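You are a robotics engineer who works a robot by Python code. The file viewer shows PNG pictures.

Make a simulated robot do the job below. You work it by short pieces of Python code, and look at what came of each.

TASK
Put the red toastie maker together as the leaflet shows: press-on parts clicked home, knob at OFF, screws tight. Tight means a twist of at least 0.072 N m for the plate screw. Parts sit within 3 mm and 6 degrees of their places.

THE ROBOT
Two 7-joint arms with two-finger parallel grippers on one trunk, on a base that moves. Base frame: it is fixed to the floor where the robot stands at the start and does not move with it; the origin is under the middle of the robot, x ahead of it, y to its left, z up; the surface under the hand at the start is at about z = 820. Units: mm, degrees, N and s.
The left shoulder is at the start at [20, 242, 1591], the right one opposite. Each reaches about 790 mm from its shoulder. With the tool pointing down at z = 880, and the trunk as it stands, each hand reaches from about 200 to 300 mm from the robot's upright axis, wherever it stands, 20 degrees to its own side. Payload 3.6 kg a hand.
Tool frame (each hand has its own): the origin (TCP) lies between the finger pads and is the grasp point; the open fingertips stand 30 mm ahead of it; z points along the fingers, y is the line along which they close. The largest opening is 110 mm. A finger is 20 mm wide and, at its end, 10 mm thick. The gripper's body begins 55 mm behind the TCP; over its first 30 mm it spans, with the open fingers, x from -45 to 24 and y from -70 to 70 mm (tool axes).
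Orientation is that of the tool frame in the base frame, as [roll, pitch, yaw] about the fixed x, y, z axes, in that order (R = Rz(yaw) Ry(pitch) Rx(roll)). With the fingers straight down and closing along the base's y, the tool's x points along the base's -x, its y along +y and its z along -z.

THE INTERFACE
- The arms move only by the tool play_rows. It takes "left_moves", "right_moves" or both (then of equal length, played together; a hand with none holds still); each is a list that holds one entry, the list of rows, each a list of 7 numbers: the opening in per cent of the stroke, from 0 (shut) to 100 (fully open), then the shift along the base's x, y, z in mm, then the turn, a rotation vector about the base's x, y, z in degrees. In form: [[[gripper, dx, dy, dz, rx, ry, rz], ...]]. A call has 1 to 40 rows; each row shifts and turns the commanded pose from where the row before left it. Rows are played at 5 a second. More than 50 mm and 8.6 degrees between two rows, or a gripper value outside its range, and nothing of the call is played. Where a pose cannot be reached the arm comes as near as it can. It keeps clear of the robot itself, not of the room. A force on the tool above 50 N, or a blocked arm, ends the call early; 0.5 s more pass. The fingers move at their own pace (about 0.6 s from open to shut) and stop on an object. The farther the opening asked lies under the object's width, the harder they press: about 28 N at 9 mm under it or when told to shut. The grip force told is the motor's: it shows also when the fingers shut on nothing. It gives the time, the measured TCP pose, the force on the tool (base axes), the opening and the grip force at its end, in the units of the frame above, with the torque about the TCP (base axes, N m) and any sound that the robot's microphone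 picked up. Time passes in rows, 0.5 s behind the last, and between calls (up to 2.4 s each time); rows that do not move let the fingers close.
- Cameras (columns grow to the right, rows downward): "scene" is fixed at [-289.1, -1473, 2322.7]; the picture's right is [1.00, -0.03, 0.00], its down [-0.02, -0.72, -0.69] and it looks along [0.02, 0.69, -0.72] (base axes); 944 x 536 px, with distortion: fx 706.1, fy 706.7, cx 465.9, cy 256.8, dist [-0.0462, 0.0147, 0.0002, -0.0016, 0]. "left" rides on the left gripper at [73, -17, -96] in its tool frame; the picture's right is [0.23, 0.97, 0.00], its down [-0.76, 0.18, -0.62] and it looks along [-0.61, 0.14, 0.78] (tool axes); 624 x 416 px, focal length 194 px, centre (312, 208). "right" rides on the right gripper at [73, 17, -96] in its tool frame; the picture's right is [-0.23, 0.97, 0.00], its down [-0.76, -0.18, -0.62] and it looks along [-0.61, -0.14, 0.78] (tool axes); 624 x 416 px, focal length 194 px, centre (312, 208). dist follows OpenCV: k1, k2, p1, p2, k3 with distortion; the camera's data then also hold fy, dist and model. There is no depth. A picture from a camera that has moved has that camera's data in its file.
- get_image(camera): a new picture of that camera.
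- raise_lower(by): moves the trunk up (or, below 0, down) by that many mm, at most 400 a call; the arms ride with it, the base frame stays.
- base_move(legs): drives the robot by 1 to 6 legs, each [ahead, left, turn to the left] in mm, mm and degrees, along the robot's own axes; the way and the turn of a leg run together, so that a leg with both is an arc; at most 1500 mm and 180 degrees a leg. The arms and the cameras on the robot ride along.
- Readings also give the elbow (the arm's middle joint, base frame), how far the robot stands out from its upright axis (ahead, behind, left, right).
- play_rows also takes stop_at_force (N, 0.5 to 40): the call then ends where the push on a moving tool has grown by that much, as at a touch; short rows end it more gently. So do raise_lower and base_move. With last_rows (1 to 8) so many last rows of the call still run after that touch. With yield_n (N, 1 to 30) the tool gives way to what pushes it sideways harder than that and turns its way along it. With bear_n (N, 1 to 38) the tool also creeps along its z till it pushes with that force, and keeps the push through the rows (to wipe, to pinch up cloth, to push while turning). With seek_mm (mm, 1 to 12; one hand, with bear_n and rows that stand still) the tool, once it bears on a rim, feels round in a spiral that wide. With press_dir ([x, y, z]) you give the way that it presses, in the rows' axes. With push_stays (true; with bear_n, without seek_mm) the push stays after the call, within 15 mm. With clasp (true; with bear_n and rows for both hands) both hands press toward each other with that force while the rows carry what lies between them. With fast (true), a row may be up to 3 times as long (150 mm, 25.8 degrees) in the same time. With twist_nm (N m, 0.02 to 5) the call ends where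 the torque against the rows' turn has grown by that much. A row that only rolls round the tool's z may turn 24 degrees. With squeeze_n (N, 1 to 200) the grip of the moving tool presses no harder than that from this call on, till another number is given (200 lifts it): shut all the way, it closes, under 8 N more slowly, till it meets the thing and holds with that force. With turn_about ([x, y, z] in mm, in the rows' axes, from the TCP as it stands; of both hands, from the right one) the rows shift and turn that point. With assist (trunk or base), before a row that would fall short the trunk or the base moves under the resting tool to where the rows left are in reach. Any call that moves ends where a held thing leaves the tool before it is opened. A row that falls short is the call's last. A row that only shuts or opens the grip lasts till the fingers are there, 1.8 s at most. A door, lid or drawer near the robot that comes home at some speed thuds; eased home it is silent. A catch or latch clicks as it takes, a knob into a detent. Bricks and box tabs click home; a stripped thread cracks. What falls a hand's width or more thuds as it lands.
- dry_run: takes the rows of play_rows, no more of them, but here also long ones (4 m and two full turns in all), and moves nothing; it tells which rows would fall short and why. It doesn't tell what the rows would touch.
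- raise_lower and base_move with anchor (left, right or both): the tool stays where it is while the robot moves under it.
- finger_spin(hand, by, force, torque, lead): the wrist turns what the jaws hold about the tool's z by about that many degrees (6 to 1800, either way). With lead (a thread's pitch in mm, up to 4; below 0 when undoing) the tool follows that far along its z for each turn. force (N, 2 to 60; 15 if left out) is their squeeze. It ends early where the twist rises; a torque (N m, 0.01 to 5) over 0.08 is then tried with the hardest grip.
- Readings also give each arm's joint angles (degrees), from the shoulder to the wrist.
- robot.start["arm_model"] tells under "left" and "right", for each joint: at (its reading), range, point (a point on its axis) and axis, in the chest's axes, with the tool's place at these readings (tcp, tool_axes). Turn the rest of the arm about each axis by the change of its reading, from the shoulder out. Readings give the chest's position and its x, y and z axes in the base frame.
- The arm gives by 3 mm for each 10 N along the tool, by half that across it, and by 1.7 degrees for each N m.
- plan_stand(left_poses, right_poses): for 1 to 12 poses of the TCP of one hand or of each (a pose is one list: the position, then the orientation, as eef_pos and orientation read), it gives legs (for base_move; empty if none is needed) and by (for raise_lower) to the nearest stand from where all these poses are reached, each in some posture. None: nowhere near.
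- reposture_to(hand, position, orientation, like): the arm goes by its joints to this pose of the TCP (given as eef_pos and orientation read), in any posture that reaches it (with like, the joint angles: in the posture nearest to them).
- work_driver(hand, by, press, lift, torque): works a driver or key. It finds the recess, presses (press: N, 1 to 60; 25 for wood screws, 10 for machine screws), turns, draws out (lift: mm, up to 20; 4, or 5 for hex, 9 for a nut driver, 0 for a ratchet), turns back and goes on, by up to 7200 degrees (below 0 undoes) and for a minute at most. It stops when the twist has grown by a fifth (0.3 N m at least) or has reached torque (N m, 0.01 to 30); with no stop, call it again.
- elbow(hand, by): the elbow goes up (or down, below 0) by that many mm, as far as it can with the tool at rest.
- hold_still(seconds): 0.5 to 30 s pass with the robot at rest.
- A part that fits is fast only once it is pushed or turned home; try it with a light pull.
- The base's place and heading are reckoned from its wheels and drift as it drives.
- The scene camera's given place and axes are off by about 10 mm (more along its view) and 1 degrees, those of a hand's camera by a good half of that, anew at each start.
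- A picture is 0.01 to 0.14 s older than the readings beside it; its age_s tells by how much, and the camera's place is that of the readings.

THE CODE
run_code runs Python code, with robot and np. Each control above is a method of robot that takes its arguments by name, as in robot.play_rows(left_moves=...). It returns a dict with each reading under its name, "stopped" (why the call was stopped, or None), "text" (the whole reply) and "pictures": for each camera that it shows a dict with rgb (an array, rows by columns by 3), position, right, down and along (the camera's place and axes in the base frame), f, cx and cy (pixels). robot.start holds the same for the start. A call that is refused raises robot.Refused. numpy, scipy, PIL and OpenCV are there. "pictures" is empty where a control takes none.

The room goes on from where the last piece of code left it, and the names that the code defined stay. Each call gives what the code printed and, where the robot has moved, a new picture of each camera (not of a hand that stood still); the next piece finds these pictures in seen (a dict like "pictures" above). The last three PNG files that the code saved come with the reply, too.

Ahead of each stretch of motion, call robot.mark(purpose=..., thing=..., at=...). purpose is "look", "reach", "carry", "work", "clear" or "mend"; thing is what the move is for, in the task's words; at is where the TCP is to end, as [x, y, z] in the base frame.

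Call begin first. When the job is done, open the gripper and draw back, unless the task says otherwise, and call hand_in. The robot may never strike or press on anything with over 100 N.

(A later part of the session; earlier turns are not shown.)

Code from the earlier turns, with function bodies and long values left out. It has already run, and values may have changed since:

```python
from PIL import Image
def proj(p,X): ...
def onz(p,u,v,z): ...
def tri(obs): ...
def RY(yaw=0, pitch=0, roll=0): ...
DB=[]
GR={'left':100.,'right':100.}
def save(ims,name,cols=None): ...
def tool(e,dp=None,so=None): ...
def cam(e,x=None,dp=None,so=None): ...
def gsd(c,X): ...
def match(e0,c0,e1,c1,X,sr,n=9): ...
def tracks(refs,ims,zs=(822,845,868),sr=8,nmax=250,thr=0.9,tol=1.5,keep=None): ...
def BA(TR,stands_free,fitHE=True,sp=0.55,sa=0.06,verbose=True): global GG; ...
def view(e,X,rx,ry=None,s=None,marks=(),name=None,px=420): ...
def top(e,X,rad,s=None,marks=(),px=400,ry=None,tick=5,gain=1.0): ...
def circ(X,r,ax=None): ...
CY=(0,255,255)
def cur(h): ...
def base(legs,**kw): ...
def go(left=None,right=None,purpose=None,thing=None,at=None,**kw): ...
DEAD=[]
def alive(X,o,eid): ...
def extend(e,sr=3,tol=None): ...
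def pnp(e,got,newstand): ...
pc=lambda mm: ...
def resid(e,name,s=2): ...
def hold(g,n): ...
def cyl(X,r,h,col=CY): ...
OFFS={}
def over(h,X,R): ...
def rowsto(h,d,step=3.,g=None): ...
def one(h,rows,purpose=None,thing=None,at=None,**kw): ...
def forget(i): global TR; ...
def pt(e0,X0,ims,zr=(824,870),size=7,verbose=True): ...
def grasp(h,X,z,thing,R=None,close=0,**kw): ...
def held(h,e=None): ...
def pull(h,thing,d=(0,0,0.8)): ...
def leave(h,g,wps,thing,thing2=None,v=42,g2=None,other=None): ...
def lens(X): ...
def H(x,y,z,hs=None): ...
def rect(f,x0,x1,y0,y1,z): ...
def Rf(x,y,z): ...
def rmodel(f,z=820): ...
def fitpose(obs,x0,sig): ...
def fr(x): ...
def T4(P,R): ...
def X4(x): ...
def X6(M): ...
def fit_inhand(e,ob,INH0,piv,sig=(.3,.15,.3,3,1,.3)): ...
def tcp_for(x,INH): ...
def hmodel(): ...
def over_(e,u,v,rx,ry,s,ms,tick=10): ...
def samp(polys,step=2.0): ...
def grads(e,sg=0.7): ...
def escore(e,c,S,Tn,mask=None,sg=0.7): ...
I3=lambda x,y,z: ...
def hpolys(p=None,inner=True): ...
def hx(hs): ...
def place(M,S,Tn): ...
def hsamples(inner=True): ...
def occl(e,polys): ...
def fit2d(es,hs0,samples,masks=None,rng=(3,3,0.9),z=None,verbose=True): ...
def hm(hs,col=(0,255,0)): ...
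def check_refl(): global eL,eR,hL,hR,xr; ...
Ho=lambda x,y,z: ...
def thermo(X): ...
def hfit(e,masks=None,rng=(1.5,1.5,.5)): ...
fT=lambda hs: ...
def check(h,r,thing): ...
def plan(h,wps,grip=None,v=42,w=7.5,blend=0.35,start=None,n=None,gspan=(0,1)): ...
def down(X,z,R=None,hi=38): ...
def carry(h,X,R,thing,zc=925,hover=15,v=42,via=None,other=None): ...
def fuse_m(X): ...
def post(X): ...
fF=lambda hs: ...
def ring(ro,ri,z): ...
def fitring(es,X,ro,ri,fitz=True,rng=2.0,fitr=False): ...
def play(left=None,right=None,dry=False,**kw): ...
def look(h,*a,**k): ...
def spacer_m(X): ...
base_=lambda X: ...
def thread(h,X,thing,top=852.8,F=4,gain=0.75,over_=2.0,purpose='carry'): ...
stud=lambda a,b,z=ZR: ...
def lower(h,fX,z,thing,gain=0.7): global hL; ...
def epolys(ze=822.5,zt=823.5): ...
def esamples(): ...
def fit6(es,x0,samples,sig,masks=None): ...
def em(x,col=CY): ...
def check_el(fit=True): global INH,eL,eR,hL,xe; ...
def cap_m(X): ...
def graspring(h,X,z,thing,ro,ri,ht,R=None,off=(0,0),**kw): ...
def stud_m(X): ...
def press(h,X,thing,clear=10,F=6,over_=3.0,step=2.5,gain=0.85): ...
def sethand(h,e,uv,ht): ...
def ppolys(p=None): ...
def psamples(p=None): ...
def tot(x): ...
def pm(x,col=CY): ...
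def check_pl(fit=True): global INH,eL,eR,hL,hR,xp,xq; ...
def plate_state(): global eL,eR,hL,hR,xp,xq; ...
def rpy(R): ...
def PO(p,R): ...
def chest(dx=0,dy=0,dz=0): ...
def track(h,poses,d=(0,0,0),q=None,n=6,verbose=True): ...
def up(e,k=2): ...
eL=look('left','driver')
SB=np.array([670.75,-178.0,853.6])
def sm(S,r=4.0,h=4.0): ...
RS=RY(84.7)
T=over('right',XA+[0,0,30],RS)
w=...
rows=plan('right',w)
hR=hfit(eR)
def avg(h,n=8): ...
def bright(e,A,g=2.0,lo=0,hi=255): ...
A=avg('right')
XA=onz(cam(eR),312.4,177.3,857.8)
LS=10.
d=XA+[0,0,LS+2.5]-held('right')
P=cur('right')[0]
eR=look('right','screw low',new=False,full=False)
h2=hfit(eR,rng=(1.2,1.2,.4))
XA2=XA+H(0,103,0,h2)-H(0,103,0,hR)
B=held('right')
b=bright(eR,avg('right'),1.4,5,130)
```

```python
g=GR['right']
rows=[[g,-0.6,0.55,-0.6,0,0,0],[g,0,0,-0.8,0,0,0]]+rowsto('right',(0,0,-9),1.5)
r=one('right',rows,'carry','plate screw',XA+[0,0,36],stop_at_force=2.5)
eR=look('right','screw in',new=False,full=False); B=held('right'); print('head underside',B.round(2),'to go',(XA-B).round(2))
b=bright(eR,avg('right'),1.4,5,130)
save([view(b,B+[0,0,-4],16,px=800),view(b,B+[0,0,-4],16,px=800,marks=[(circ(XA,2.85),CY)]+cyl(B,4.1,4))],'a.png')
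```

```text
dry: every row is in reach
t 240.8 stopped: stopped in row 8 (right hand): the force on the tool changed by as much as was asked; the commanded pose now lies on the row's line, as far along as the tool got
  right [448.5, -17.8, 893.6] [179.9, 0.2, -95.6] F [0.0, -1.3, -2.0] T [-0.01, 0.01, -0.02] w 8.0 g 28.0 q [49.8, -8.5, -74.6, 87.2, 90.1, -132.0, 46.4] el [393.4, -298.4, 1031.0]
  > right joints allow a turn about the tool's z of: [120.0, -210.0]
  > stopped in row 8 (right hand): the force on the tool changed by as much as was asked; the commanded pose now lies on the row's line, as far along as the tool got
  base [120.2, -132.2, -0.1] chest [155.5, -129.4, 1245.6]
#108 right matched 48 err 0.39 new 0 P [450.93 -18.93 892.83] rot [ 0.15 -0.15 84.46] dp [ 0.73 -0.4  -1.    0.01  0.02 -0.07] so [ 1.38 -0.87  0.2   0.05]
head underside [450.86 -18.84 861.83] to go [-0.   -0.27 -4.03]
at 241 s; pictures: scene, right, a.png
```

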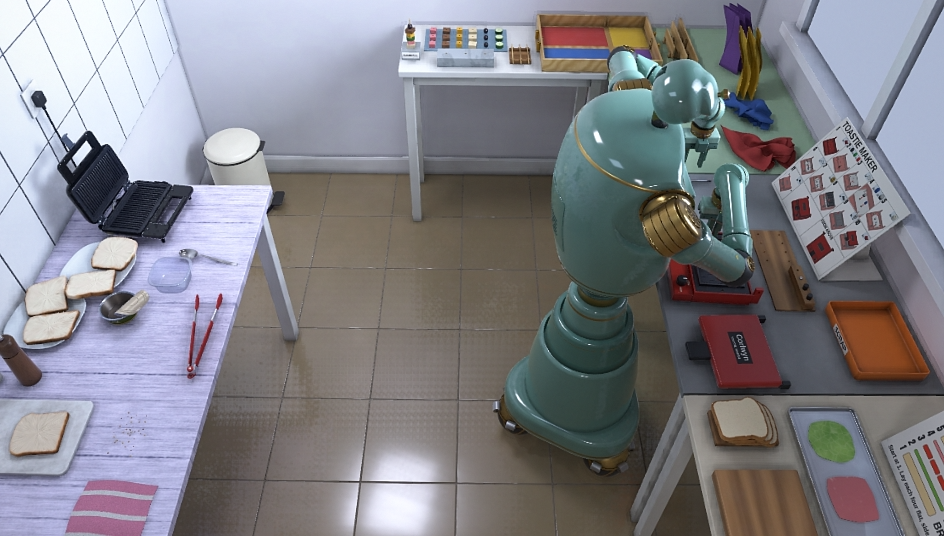

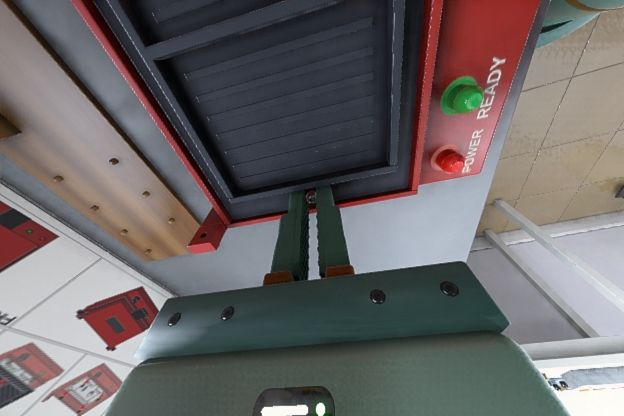

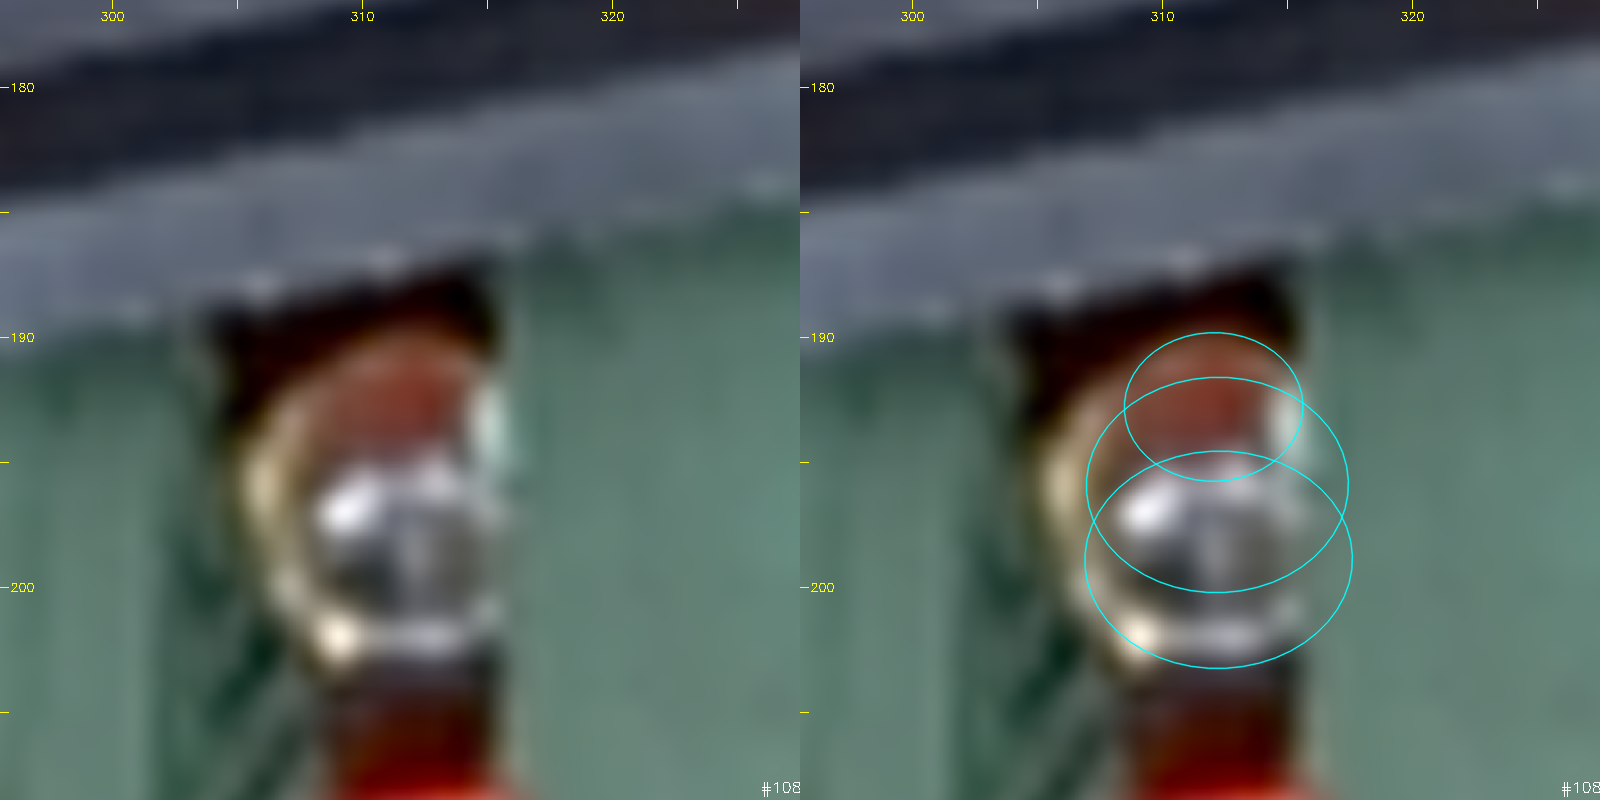

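```python
P=cur('right')[0]
eR=leave('right',16,[((P[0],P[1],912),None,16),((P[0]+25,P[1]-18,930),None),((SB[0]-15,SB[1]+10,925),None),((SB[0],SB[1],900),RS,16),((SB[0],SB[1],886),None,7)],'plate screw','plate screw',g2=17)
print('to go',(SB-tool(eR)[0]).round(2))
save([view(eR,SB,20,px=600,marks=sm(SB))],'a.png')
```

```text
dry: every row is in reach
t 244.3 stopped: None
  right [668.7, -176.6, 886.2] [-179.7, -0.3, -95.1] F [0.7, -0.1, 0.2] T [-0.02, -0.01, 0.02] w 17.0 g 0.1 q [60.3, 1.5, -54.7, 57.2, 80.4, -115.3, -4.4] el [436.4, -356.7, 1079.7]
  > right joints allow a turn about the tool's z of: [180.0, -160.0]
  base [120.3, -132.2, -0.1] chest [155.5, -129.5, 1245.9]
#109 right matched 7 err 0.89 new 4 P [ 669.87 -178.03  885.66] rot [-0.26  0.3  84.89] dp [ 0.39 -0.19 -0.14 -0.02  0.01 -0.02] so [ 1.49 -0.88  0.04  0.01]
to go [  0.88   0.03 -32.06]
at 244 s; pictures: scene, right, a.png
```

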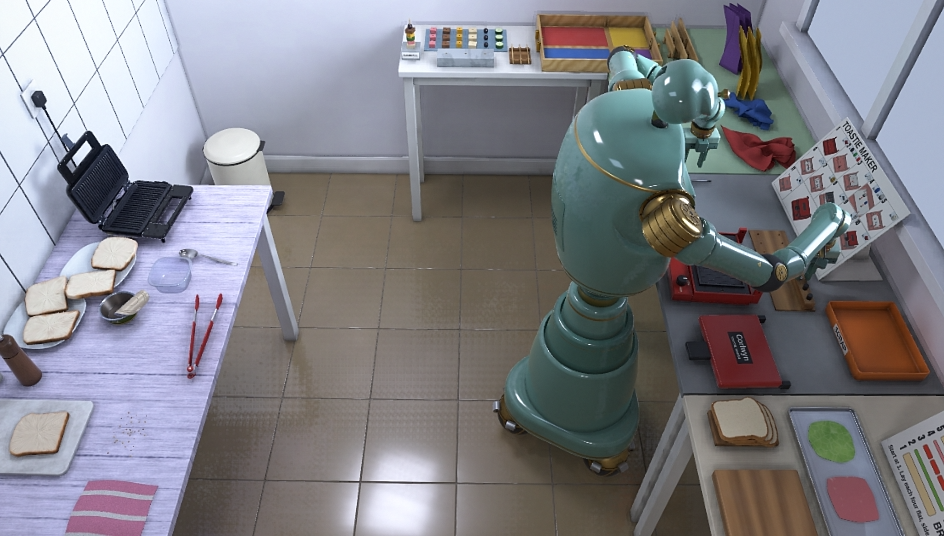

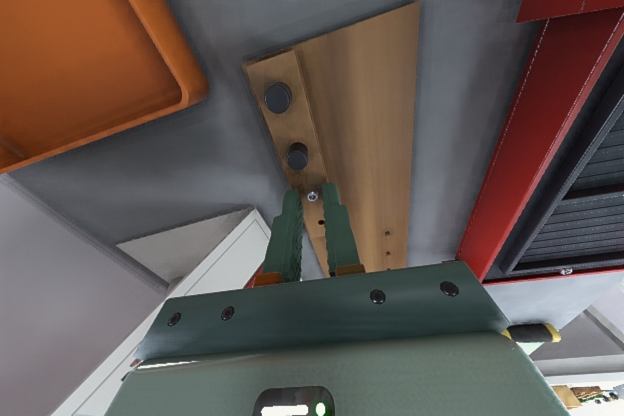

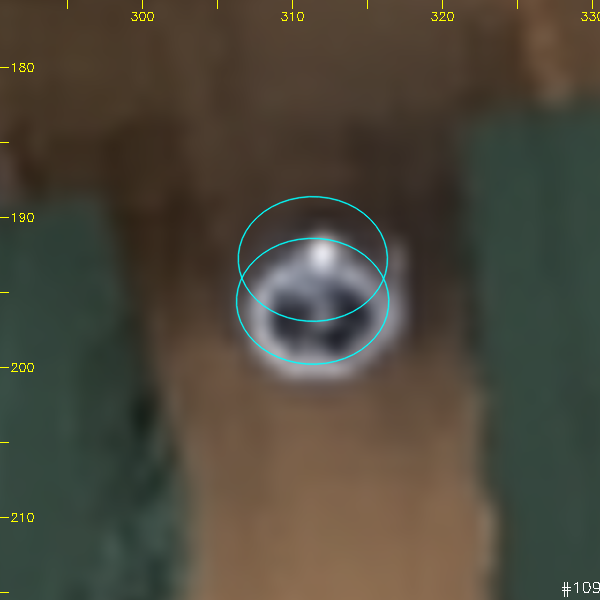

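```python
S2=onz(cam(eR),311.8,196.6,853.7); P=cur('right')[0]; d=np.r_[(S2-P)[:2]*0.8,881.2-P[2]]; print(d)
g=GR['right']
one('right',rowsto('right',d,2.5)+hold(g,1)+hold(0,1),'reach','plate screw',P+d,nodry=True)
eR=look('right','screw gripped',new=False,full=False); P,R=tool(eR); print(R.T@(S2-P))
b=bright(eR,avg('right'),1.2,5,200); B=held('right')
save([view(b,B+[0,0,2],16,px=640),view(b,B+[0,0,2],16,px=640,marks=cyl(B,4.1,4))],'a.png')
```

```text
[ 0.63383913  0.74676548 -4.46300351]
t 245.5 stopped: None
  right [670.2, -177.8, 881.8] [-179.7, -0.4, -95.2] F [0.5, -0.5, -0.5] T [0.06, 0.01, -0.02] w 7.9 g 28.0 q [60.3, 1.1, -54.8, 56.0, 79.6, -114.2, -5.3] el [439.0, -354.5, 1078.3]
  > left_mean force: [0.26, 0.05, -0.22]
  > right_mean force: [0.14, 0.31, 0.11]
  > right joints allow a turn about the tool's z of: [180.0, -160.0]
  base [120.3, -132.2, -0.1] chest [155.5, -129.4, 1245.9]
#110 right matched 4 err 0.84 new 0 P [ 671.05 -178.23  882.01] rot [-0.3   0.34 84.85] dp [-0.39 -0.28  0.13 -0.01  0.01  0.  ] so [ 1.49 -0.88  0.04  0.01]
[-1.26839348  0.63861532 28.29702956]
at 246 s; pictures: scene, right, a.png
```

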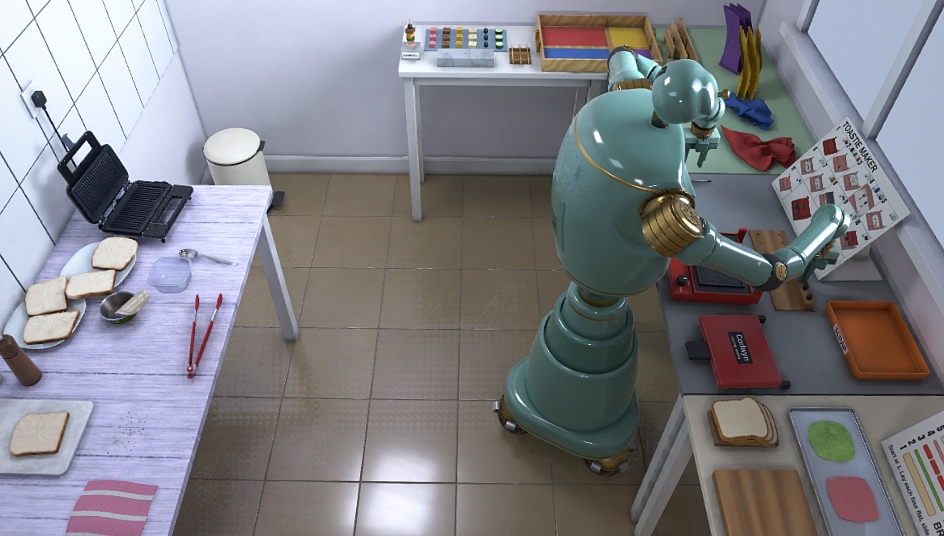

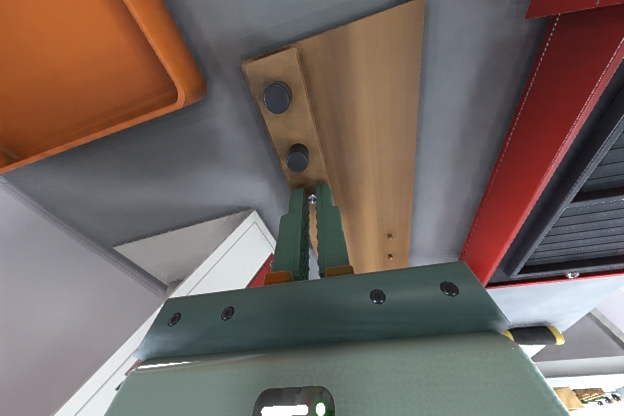

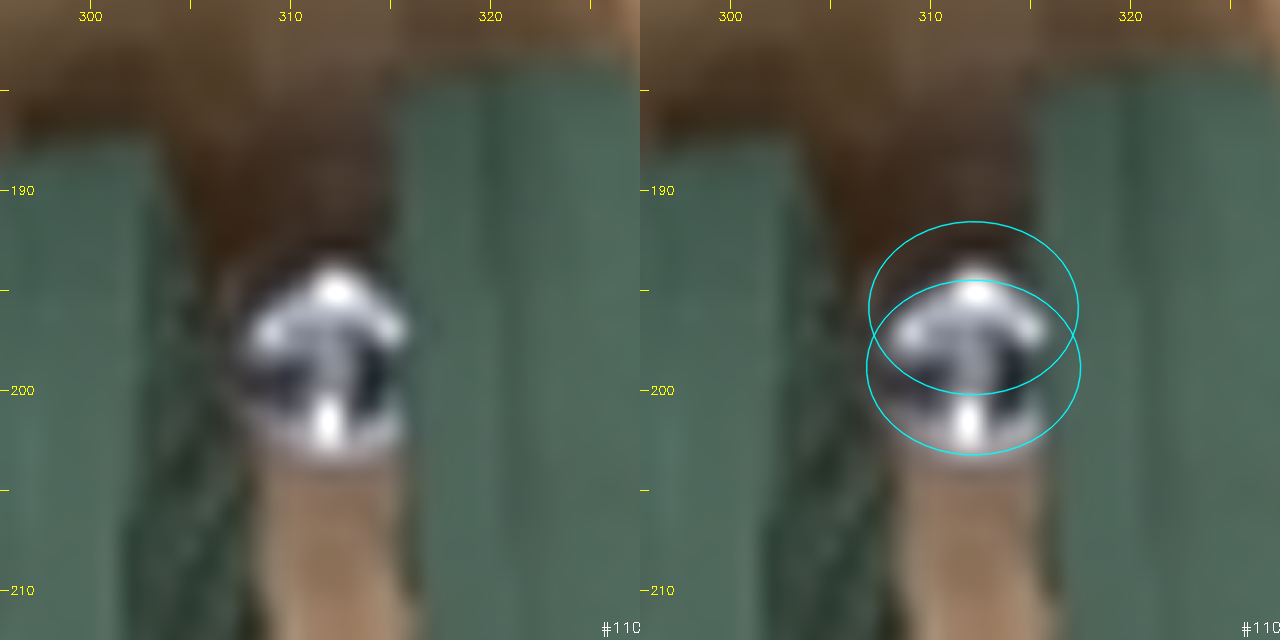

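```python
OFFS['right']=np.array([-0.6,0.0,31.8]); DEAD.append((660,684,-190,-166,110))
XB=XA+H(0,-103,0,hR)-H(0,103,0,hR); P=cur('right')[0]; T=over('right',XB+[0,0,23],RS)
w=[((P[0],P[1],P[2]+18),RS,10),((P[0]-15,P[1]-2,925),None,25),((T[0]+22,T[1]+4,932),None),((T[0],T[1],T[2]+9),RS,16),(T,None,6)]
rows=plan('right',w); print(len(rows))
one('right',rows,'carry','plate screw',T)
eR=look('right','screw over'); B=held('right'); print(B.round(2),XB)
hR=hfit(eR)
b=bright(eR,avg('right'),1.4,5,130)
save([view(b,B+[0,0,-10],18,px=720),view(b,B+[0,0,-10],18,px=720,marks=[(circ(XB,2.85),CY)]+cyl(B,4.1,4)+[(circ(B-[0,0,10],2.4),(255,0,255))])],'a.png')
```

```text
13
dry: every row is in reach
t 248.4 stopped: None
  right [429.5, -224.8, 912.7] [179.9, 0.2, -95.1] F [-0.6, 0.2, 0.5] T [0.01, 0.0, 0.0] w 7.9 g 27.6 q [46.4, 28.9, -68.8, 125.9, 103.1, -137.2, 49.4] el [368.7, -498.2, 1034.5]
  > right joints allow a turn about the tool's z of: [120.0, -230.0]
  base [120.3, -132.2, -0.1] chest [155.8, -130.3, 1244.8]
#111 right matched 27 err 0.49 new 29 P [ 430.5  -224.23  913.07] rot [ 0.13 -0.17 84.99] dp [-0.48  0.2  -0.01 -0.06 -0.02  0.03] so [ 1.37 -0.89  0.05  0.01]
[ 430.48 -223.53  881.28] [ 431.89951328 -224.23726028  857.8       ]
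fit [111] [ 441.21 -121.52   -5.15] 1343 median 957
at 248 s; pictures: scene, right, a.png
```

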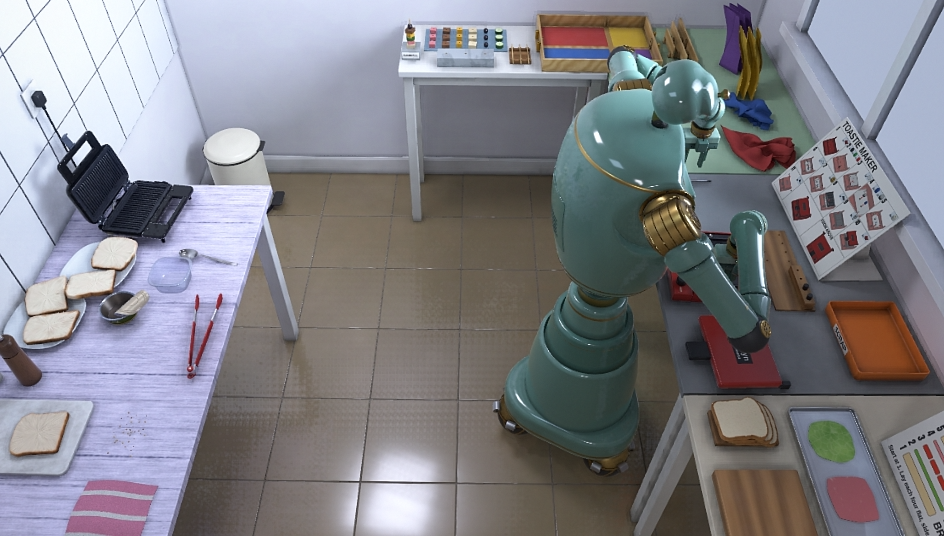

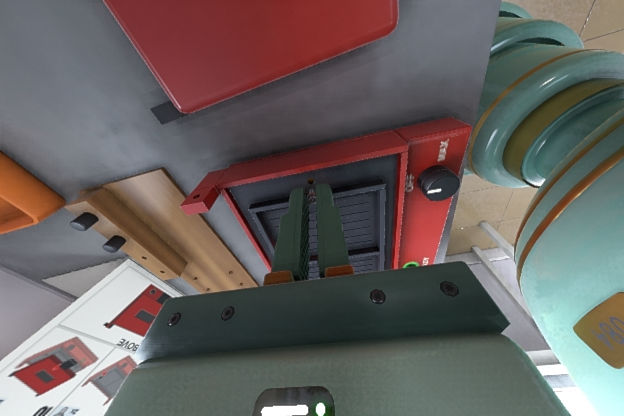

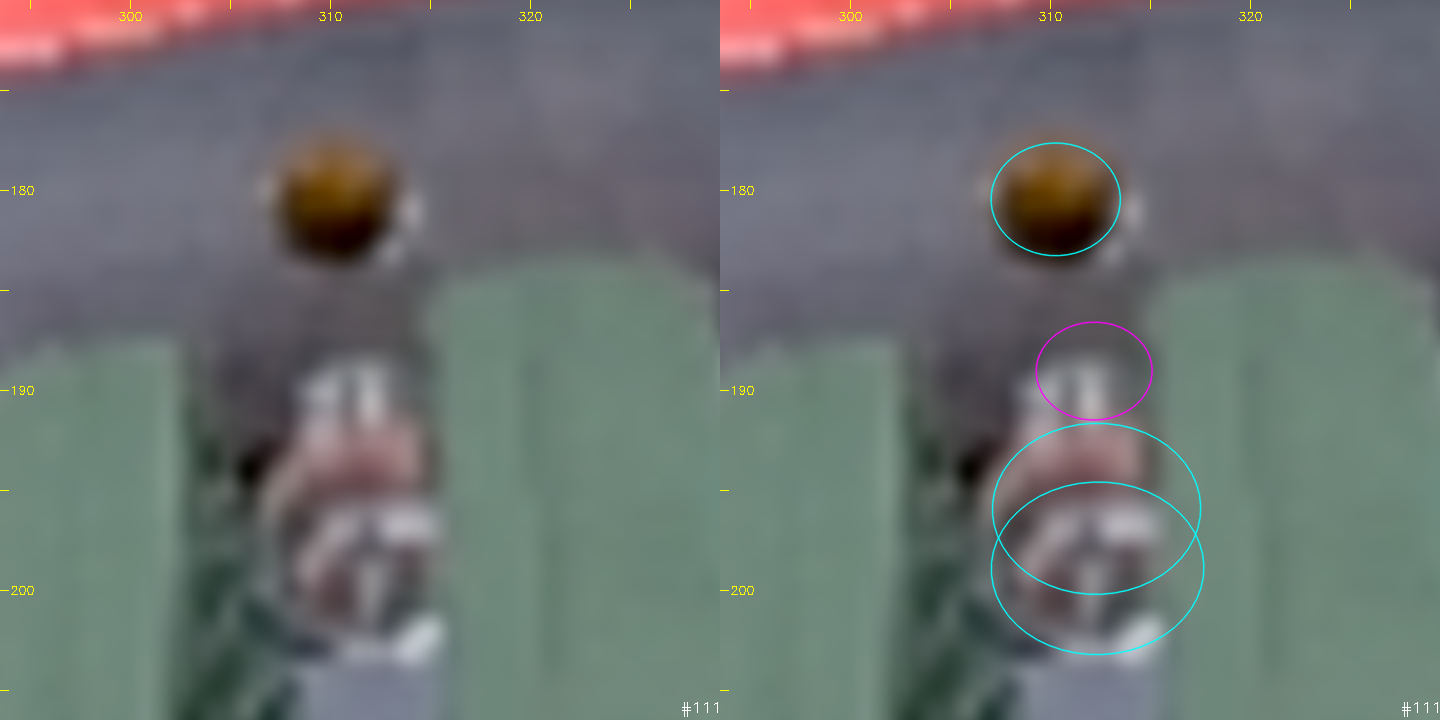

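```python
XB=onz(cam(eR),310.3,180.6,857.8); print(XB)
OFFS['right']=np.array([-0.6,-0.25,31.8])
d=XB+[0,0,LS+1.5]-held('right'); print(d)
P=cur('right')[0]
one('right',plan('right',[(P+[d[0]*.8,d[1]*.8,d[2]*.5],None),(P+d*[.8,.8,1],None)],v=5),'carry','plate screw',P+d)
eR=look('right','screw low',new=False,full=False); h2=hfit(eR,rng=(1.2,1.2,.4)); XB2=XB+H(0,-103,0,h2)-H(0,-103,0,hR)
B=held('right'); print('to go',(XB-B).round(2),(XB2-B).round(2))
b=bright(eR,avg('right'),1.4,5,130)
save([view(b,B+[0,0,-6],16,px=640),view(b,B+[0,0,-6],16,px=640,marks=[(circ(XB,2.85),CY)]+cyl(B,4.1,4)+[(circ(B-[0,0,10],2.4),(255,0,255))])],'a.png')
```

```text
[ 431.92003523 -224.13515926  857.8       ]
[  1.18736559  -0.58681163 -11.9748728 ]
dry: every row is in reach
t 249.5 stopped: None
  right [431.7, -225.1, 900.7] [179.9, 0.2, -95.1] F [0.4, 0.4, 0.0] T [0.01, -0.03, -0.01] w 7.9 g 27.9 q [43.9, 28.8, -67.9, 124.3, 99.5, -135.8, 46.0] el [359.0, -498.6, 1027.9]
  > right joints allow a turn about the tool's z of: [130.0, -220.0]
  base [120.3, -132.2, -0.1] chest [155.8, -130.3, 1244.8]
#112 right matched 44 err 0.38 new 0 P [ 432.72 -225.41  900.4 ] rot [ 0.14 -0.19 84.98] dp [ 0.09  0.12 -0.42 -0.03  0.02 -0.  ] so [ 1.37 -0.89  0.05  0.01]
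fit [112] [ 441.11 -121.58   -5.15] 1234 median 946
to go [ -1.04   0.59 -10.8 ] [ -1.13   0.53 -10.8 ]
at 250 s; pictures: scene, right, a.png
```

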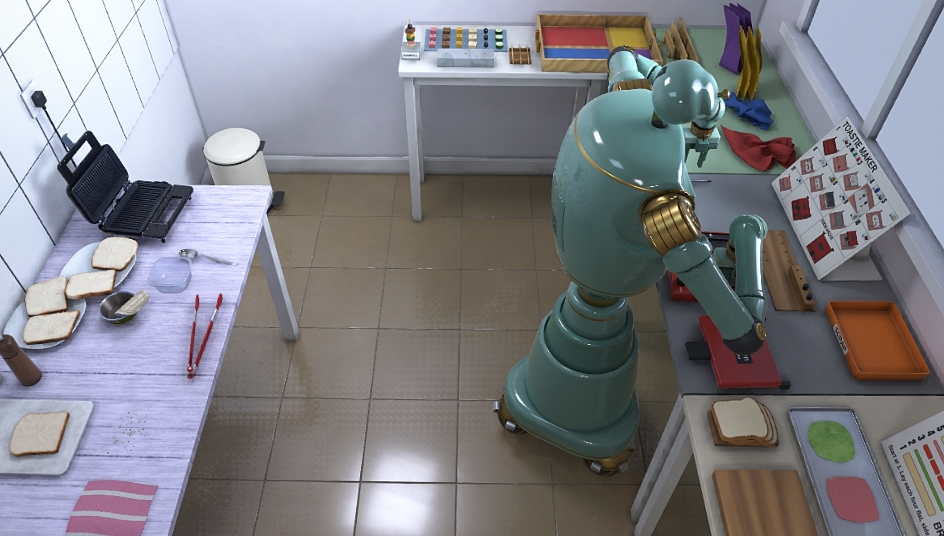

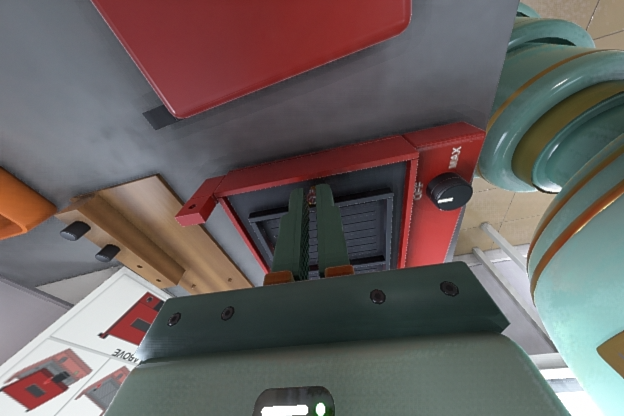

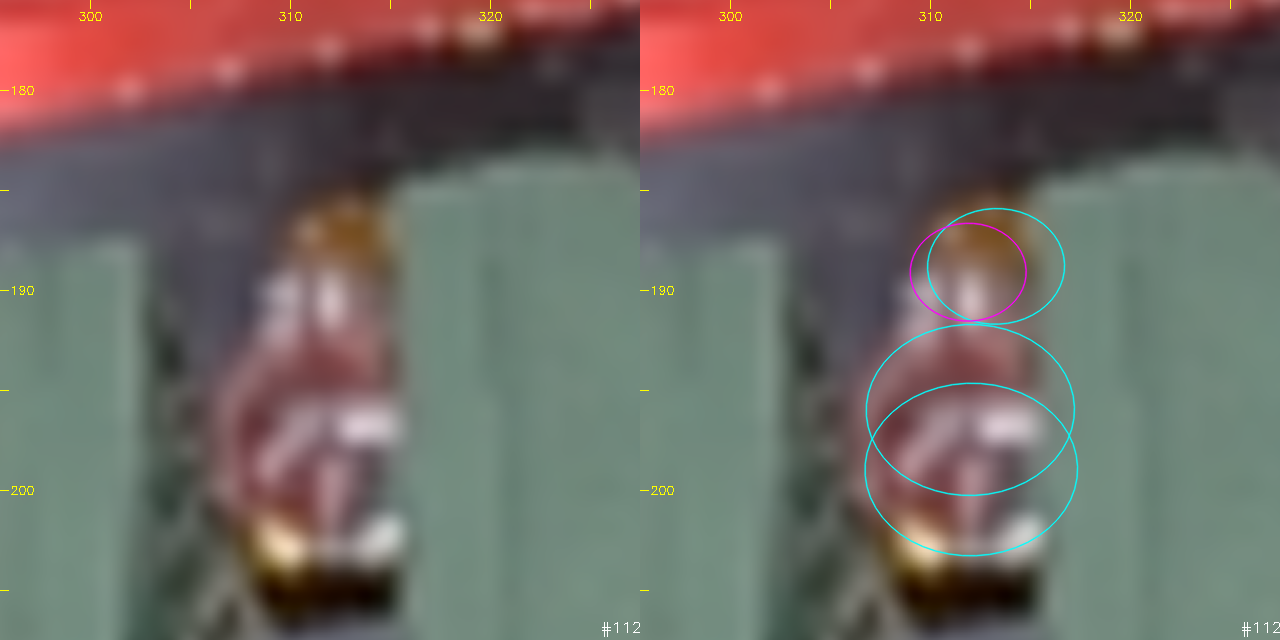

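```python
g=GR['right']
rows=[[g,-0.8,0.35,-0.3,0,0,0],[g,0,0,-0.6,0,0,0]]+rowsto('right',(0,0,-9),1.5)
r=one('right',rows,'carry','plate screw',XB+[0,0,36],stop_at_force=2.5)
eR=look('right','screw in',new=False,full=False); B=held('right'); print('head underside',B.round(2),'to go',(XB-B).round(2))
b=bright(eR,avg('right'),1.4,5,130)
save([view(b,B+[0,0,-4],16,px=640),view(b,B+[0,0,-4],16,px=640,marks=[(circ(XB,2.85),CY)]+cyl(B,4.1,4))],'a.png')
```

```text
dry: every row is in reach
t 251.5 stopped: stopped in row 7 (right hand): the force on the tool changed by as much as was asked; the commanded pose now lies on the row's line, as far along as the tool got
  right [430.7, -224.9, 894.3] [179.9, 0.1, -95.1] F [-0.3, -0.8, -1.4] T [-0.01, -0.01, 0.0] w 7.9 g 28.0 q [42.8, 28.7, -67.8, 123.8, 97.8, -135.1, 44.7] el [354.5, -500.0, 1020.7]
  > right joints allow a turn about the tool's z of: [130.0, -220.0]
  > stopped in row 7 (right hand): the force on the tool changed by as much as was asked; the commanded pose now lies on the row's line, as far along as the tool got
  base [120.3, -132.2, -0.1] chest [155.8, -130.5, 1244.8]
#113 right matched 41 err 0.53 new 0 P [ 431.36 -225.45  893.78] rot [ 0.17 -0.14 84.98] dp [ 0.13  0.04 -0.14 -0.01 -0.   -0.01] so [ 1.37 -0.89  0.05  0.01]
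head underside [ 431.58 -224.79  861.98] to go [ 0.34  0.66 -4.18]
at 251 s; pictures: scene, right, a.png
```

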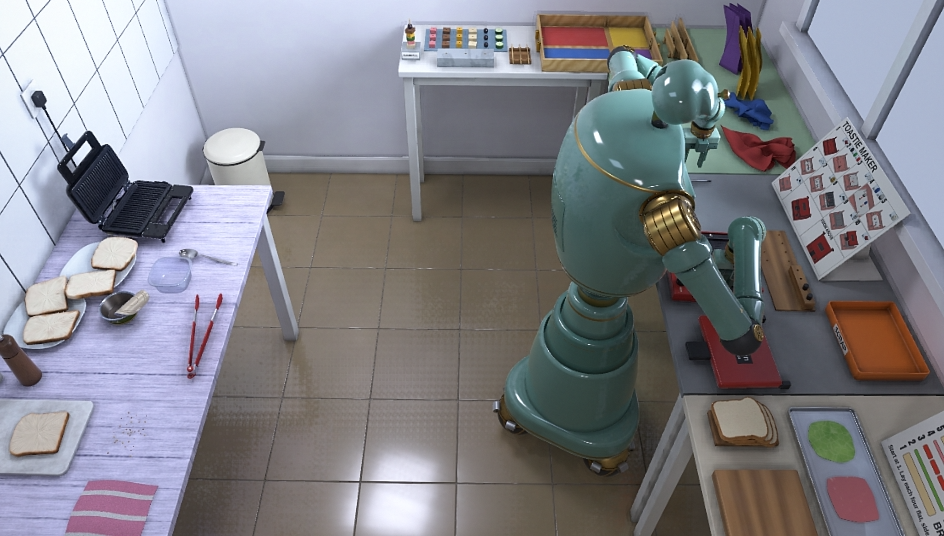

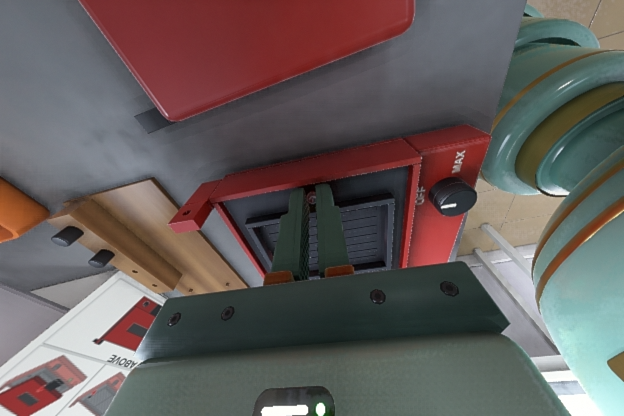

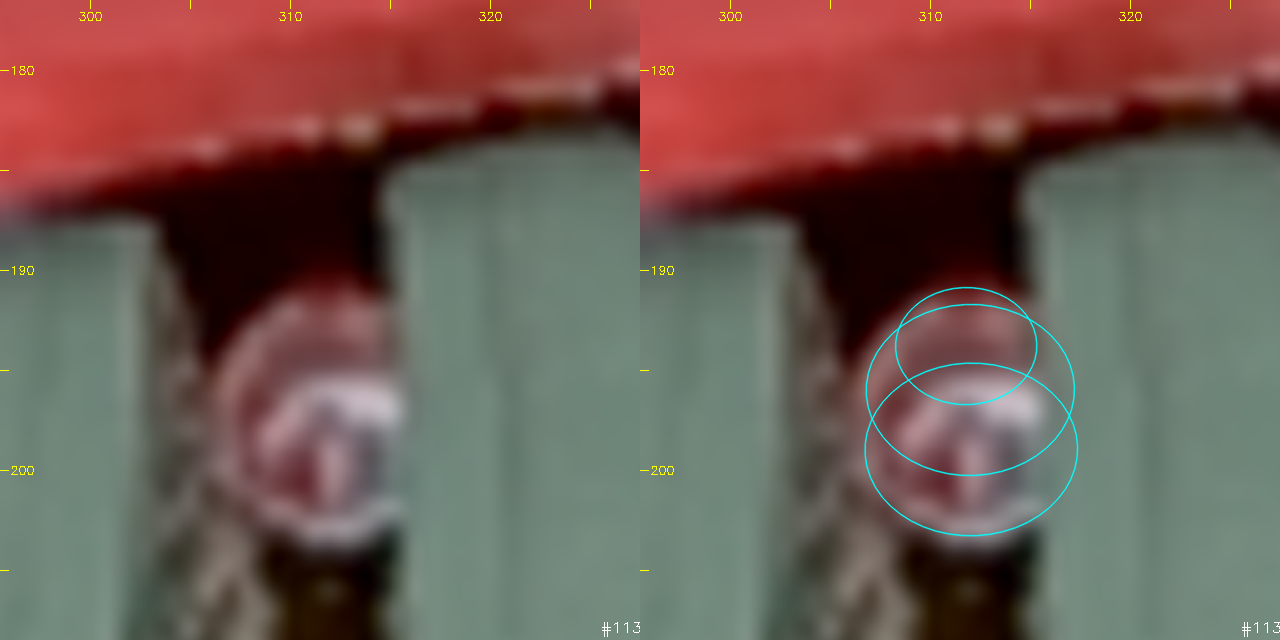

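```python
def vis(X,ids=None,m=8):
    out=[]
    for d in DB:
        if d['cam']=='scene': continue
        c=cam(d); v=np.array(X,float)-c['position']
        if v@c['along']<=0: continue
        u,w=proj(c,np.array(X,float))
        if m<u<624-m and m<w<416-m and w<(228+(u-150)*0.13 if d['cam']=='left' else 298-(u-170)*0.13)+ (70 if (u<90 or u>525) else 0): out.append((d['id'],int(np.linalg.norm(v))))
    return out
print(vis((529,270,835))); print(vis((330,264,837)))
tips=sorted(vis((529,270,835)),key=lambda a:a[1])[:12]
save([view(DB[i],(525,270,835),16,px=320,marks=[([(529,271,836.5)],CY)]) for i,_ in tips],'a.png',6)
rear=sorted(vis((330,264,837)),key=lambda a:a[1])[:8]
save([view(DB[i],(370,264,837),60,px=480) for i,_ in rear],'b.png',4)
```

```text
[(1, 554), (2, 711), (3, 445), (6, 492), (10, 377), (14, 576), (20, 431), (23, 406), (24, 402), (28, 371), (30, 369), (32, 358), (34, 358), (38, 433), (81, 405), (82, 401), (90, 463), (92, 461), (94, 458), (96, 458), (98, 458), (100, 235), (103, 220)]
[(1, 489), (3, 361), (6, 416), (100, 211), (103, 223)]
at 251 s; pictures: a.png, b.png
```

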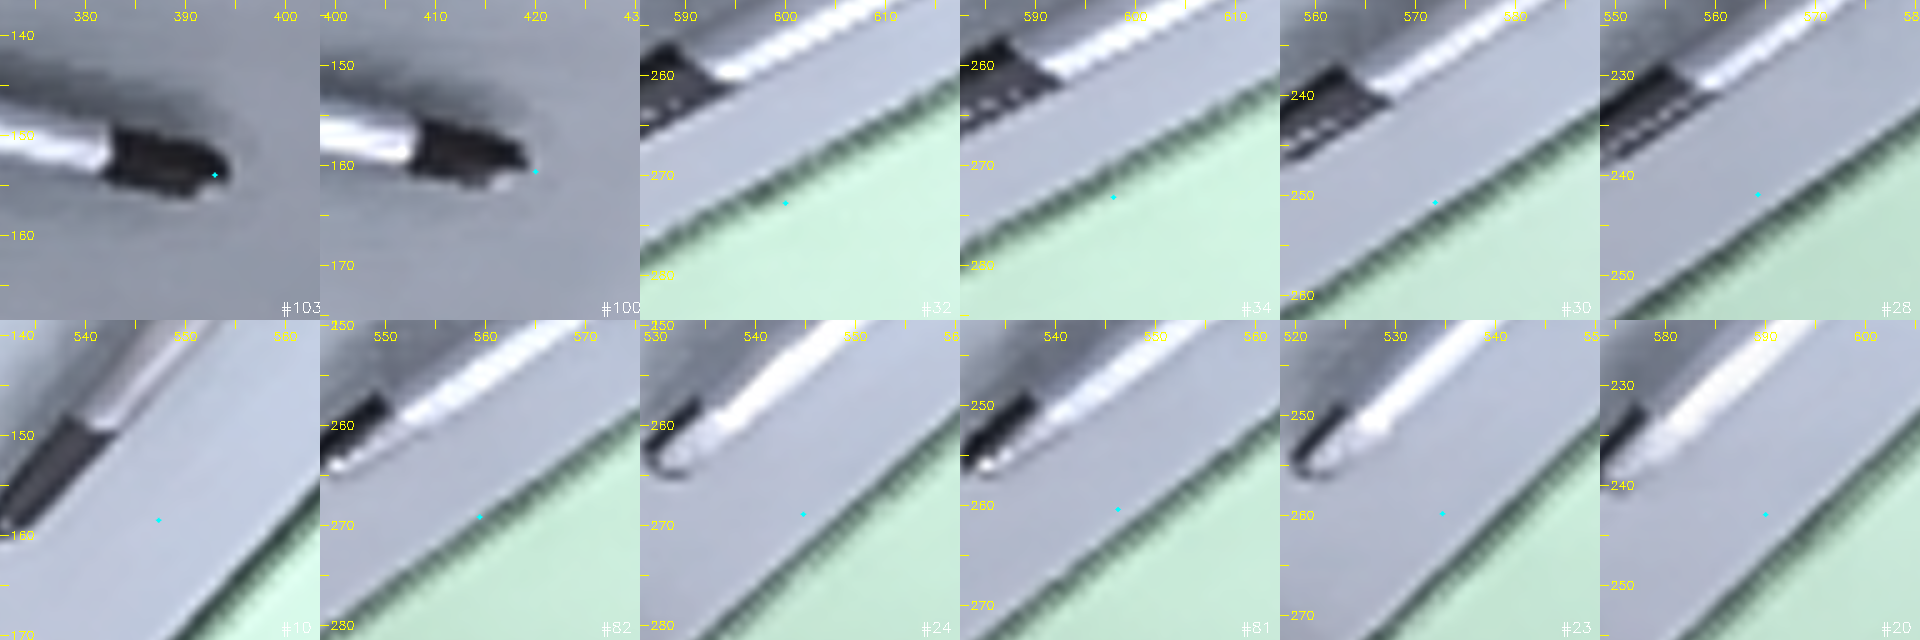

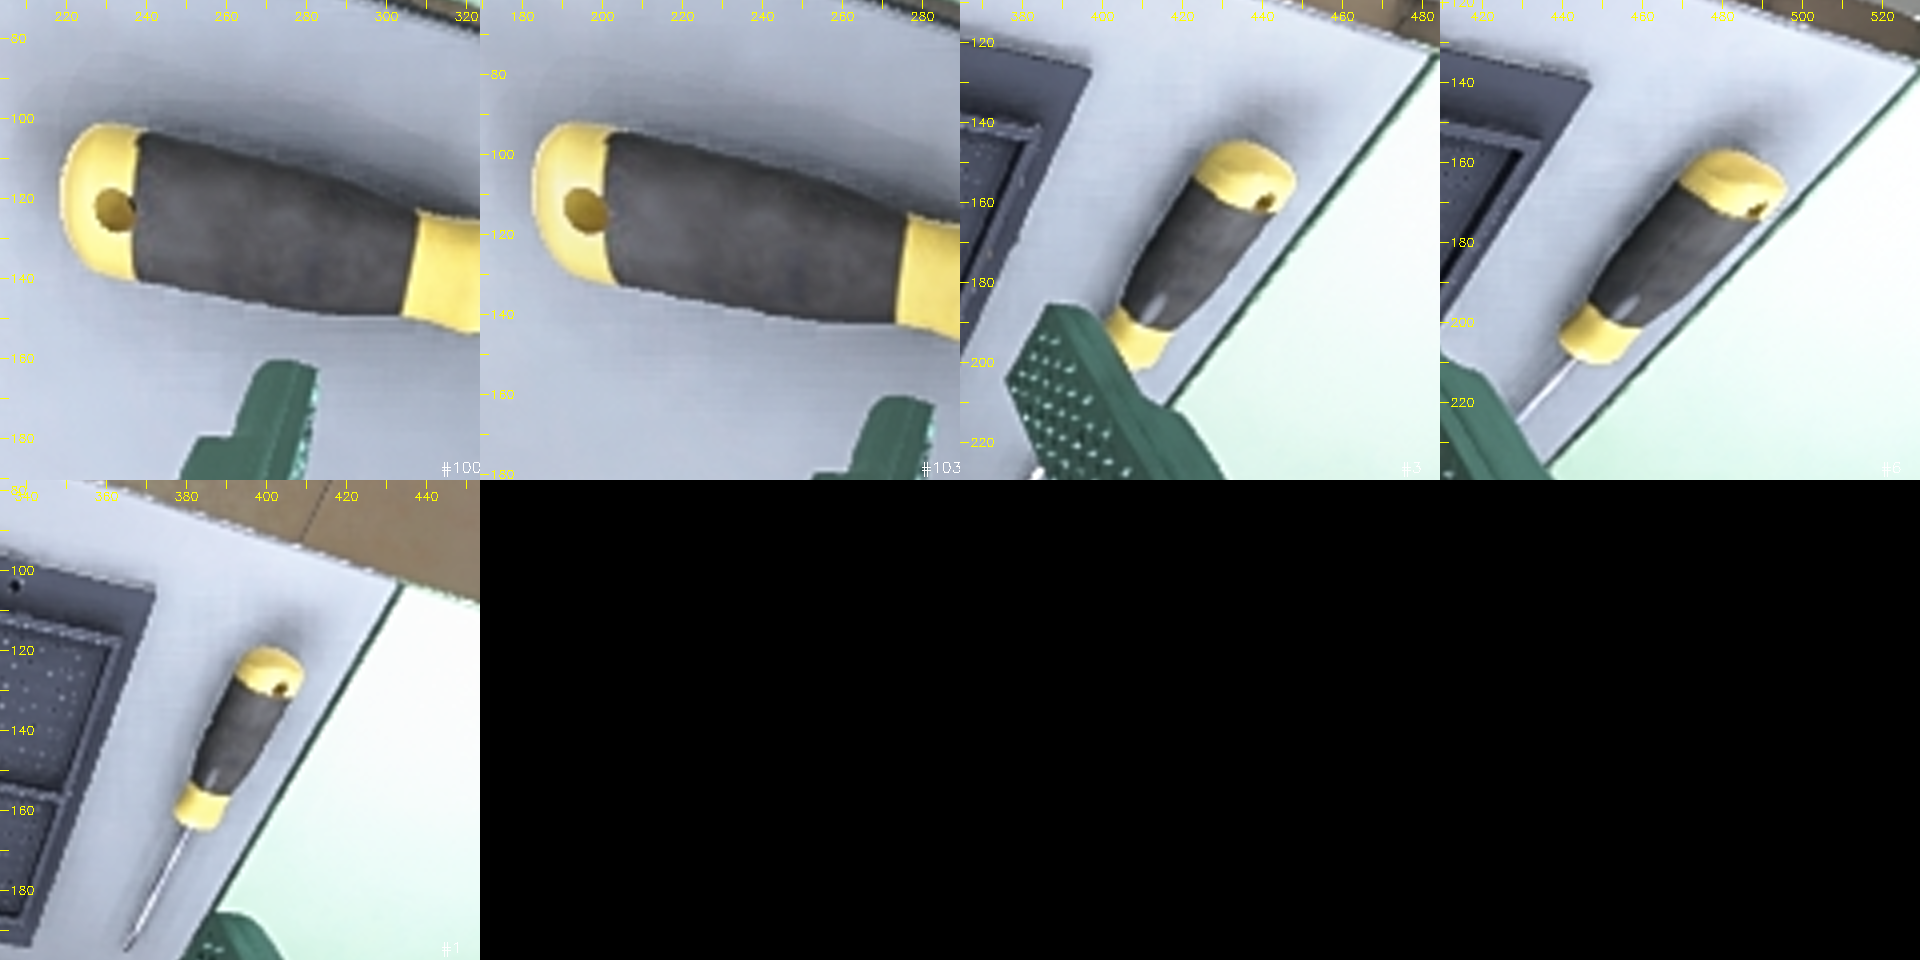

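```python
def T3(o):
    X,er=tri([(cam(DB[i]),*u) for i,u in o.items()]); print(X.round(2),np.array(er).round(1).tolist()); return X
D1=T3({100:(238.2,122),103:(202.2,113),3:(433.8,158.7),6:(480.2,168.7),1:(399.5,129.5)})
D2=T3({100:(306,136.3),103:(274.6,128.5),3:(411.2,188.8),6:(453,198.5),1:(385.2,154.5)})
D3=T3({103:(382.3,152.3),100:(408,158.2),32:(592,259),34:(589.5,259.6),30:(565,239),28:(557.5,230.8),10:(540.5,149.2),82:(551,258.6)})
D4=T3({103:(394.5,154),100:(419.5,160),24:(530,264.6),23:(520.5,255.8),1:(365.3,195)})
ax=(D3-D1)/np.linalg.norm(D3-D1); print('yaw',np.degrees(np.arctan2(ax[1],ax[0])),'dip',np.degrees(np.arcsin(-ax[2])))
save([top(DB[i],(300,300,819.8),45,ry=70,px=640) for i in (100,103,1,3,6)],'a.png',3)
```

```text
[347.99 265.5  837.49] [[1.9, 1.5], [2.5, 1.5], [0.8, -1.1], [0.9, 0.5], [0.6, -0.8]]
[410.47 265.42 831.4 ] [[0.9, 1.1], [1.1, 1.0], [0.2, -0.2], [0.1, -0.7], [0.8, -0.1]]
[522.15 266.96 825.49] [[-0.4, -0.3], [-0.1, 0.2], [-0.6, 0.3], [-0.2, 0.2], [-0.3, 0.0], [-0.2, -0.1], [-0.2, 0.2], [1.1, -0.1]]
[536.76 267.55 823.55] [[-0.4, -0.1], [0.0, 0.1], [-0.1, -0.4], [0.4, 0.1], [-0.2, 0.3]]
yaw 0.4801028467705233 dip 3.9419421934720065
at 251 s; pictures: a.png
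```

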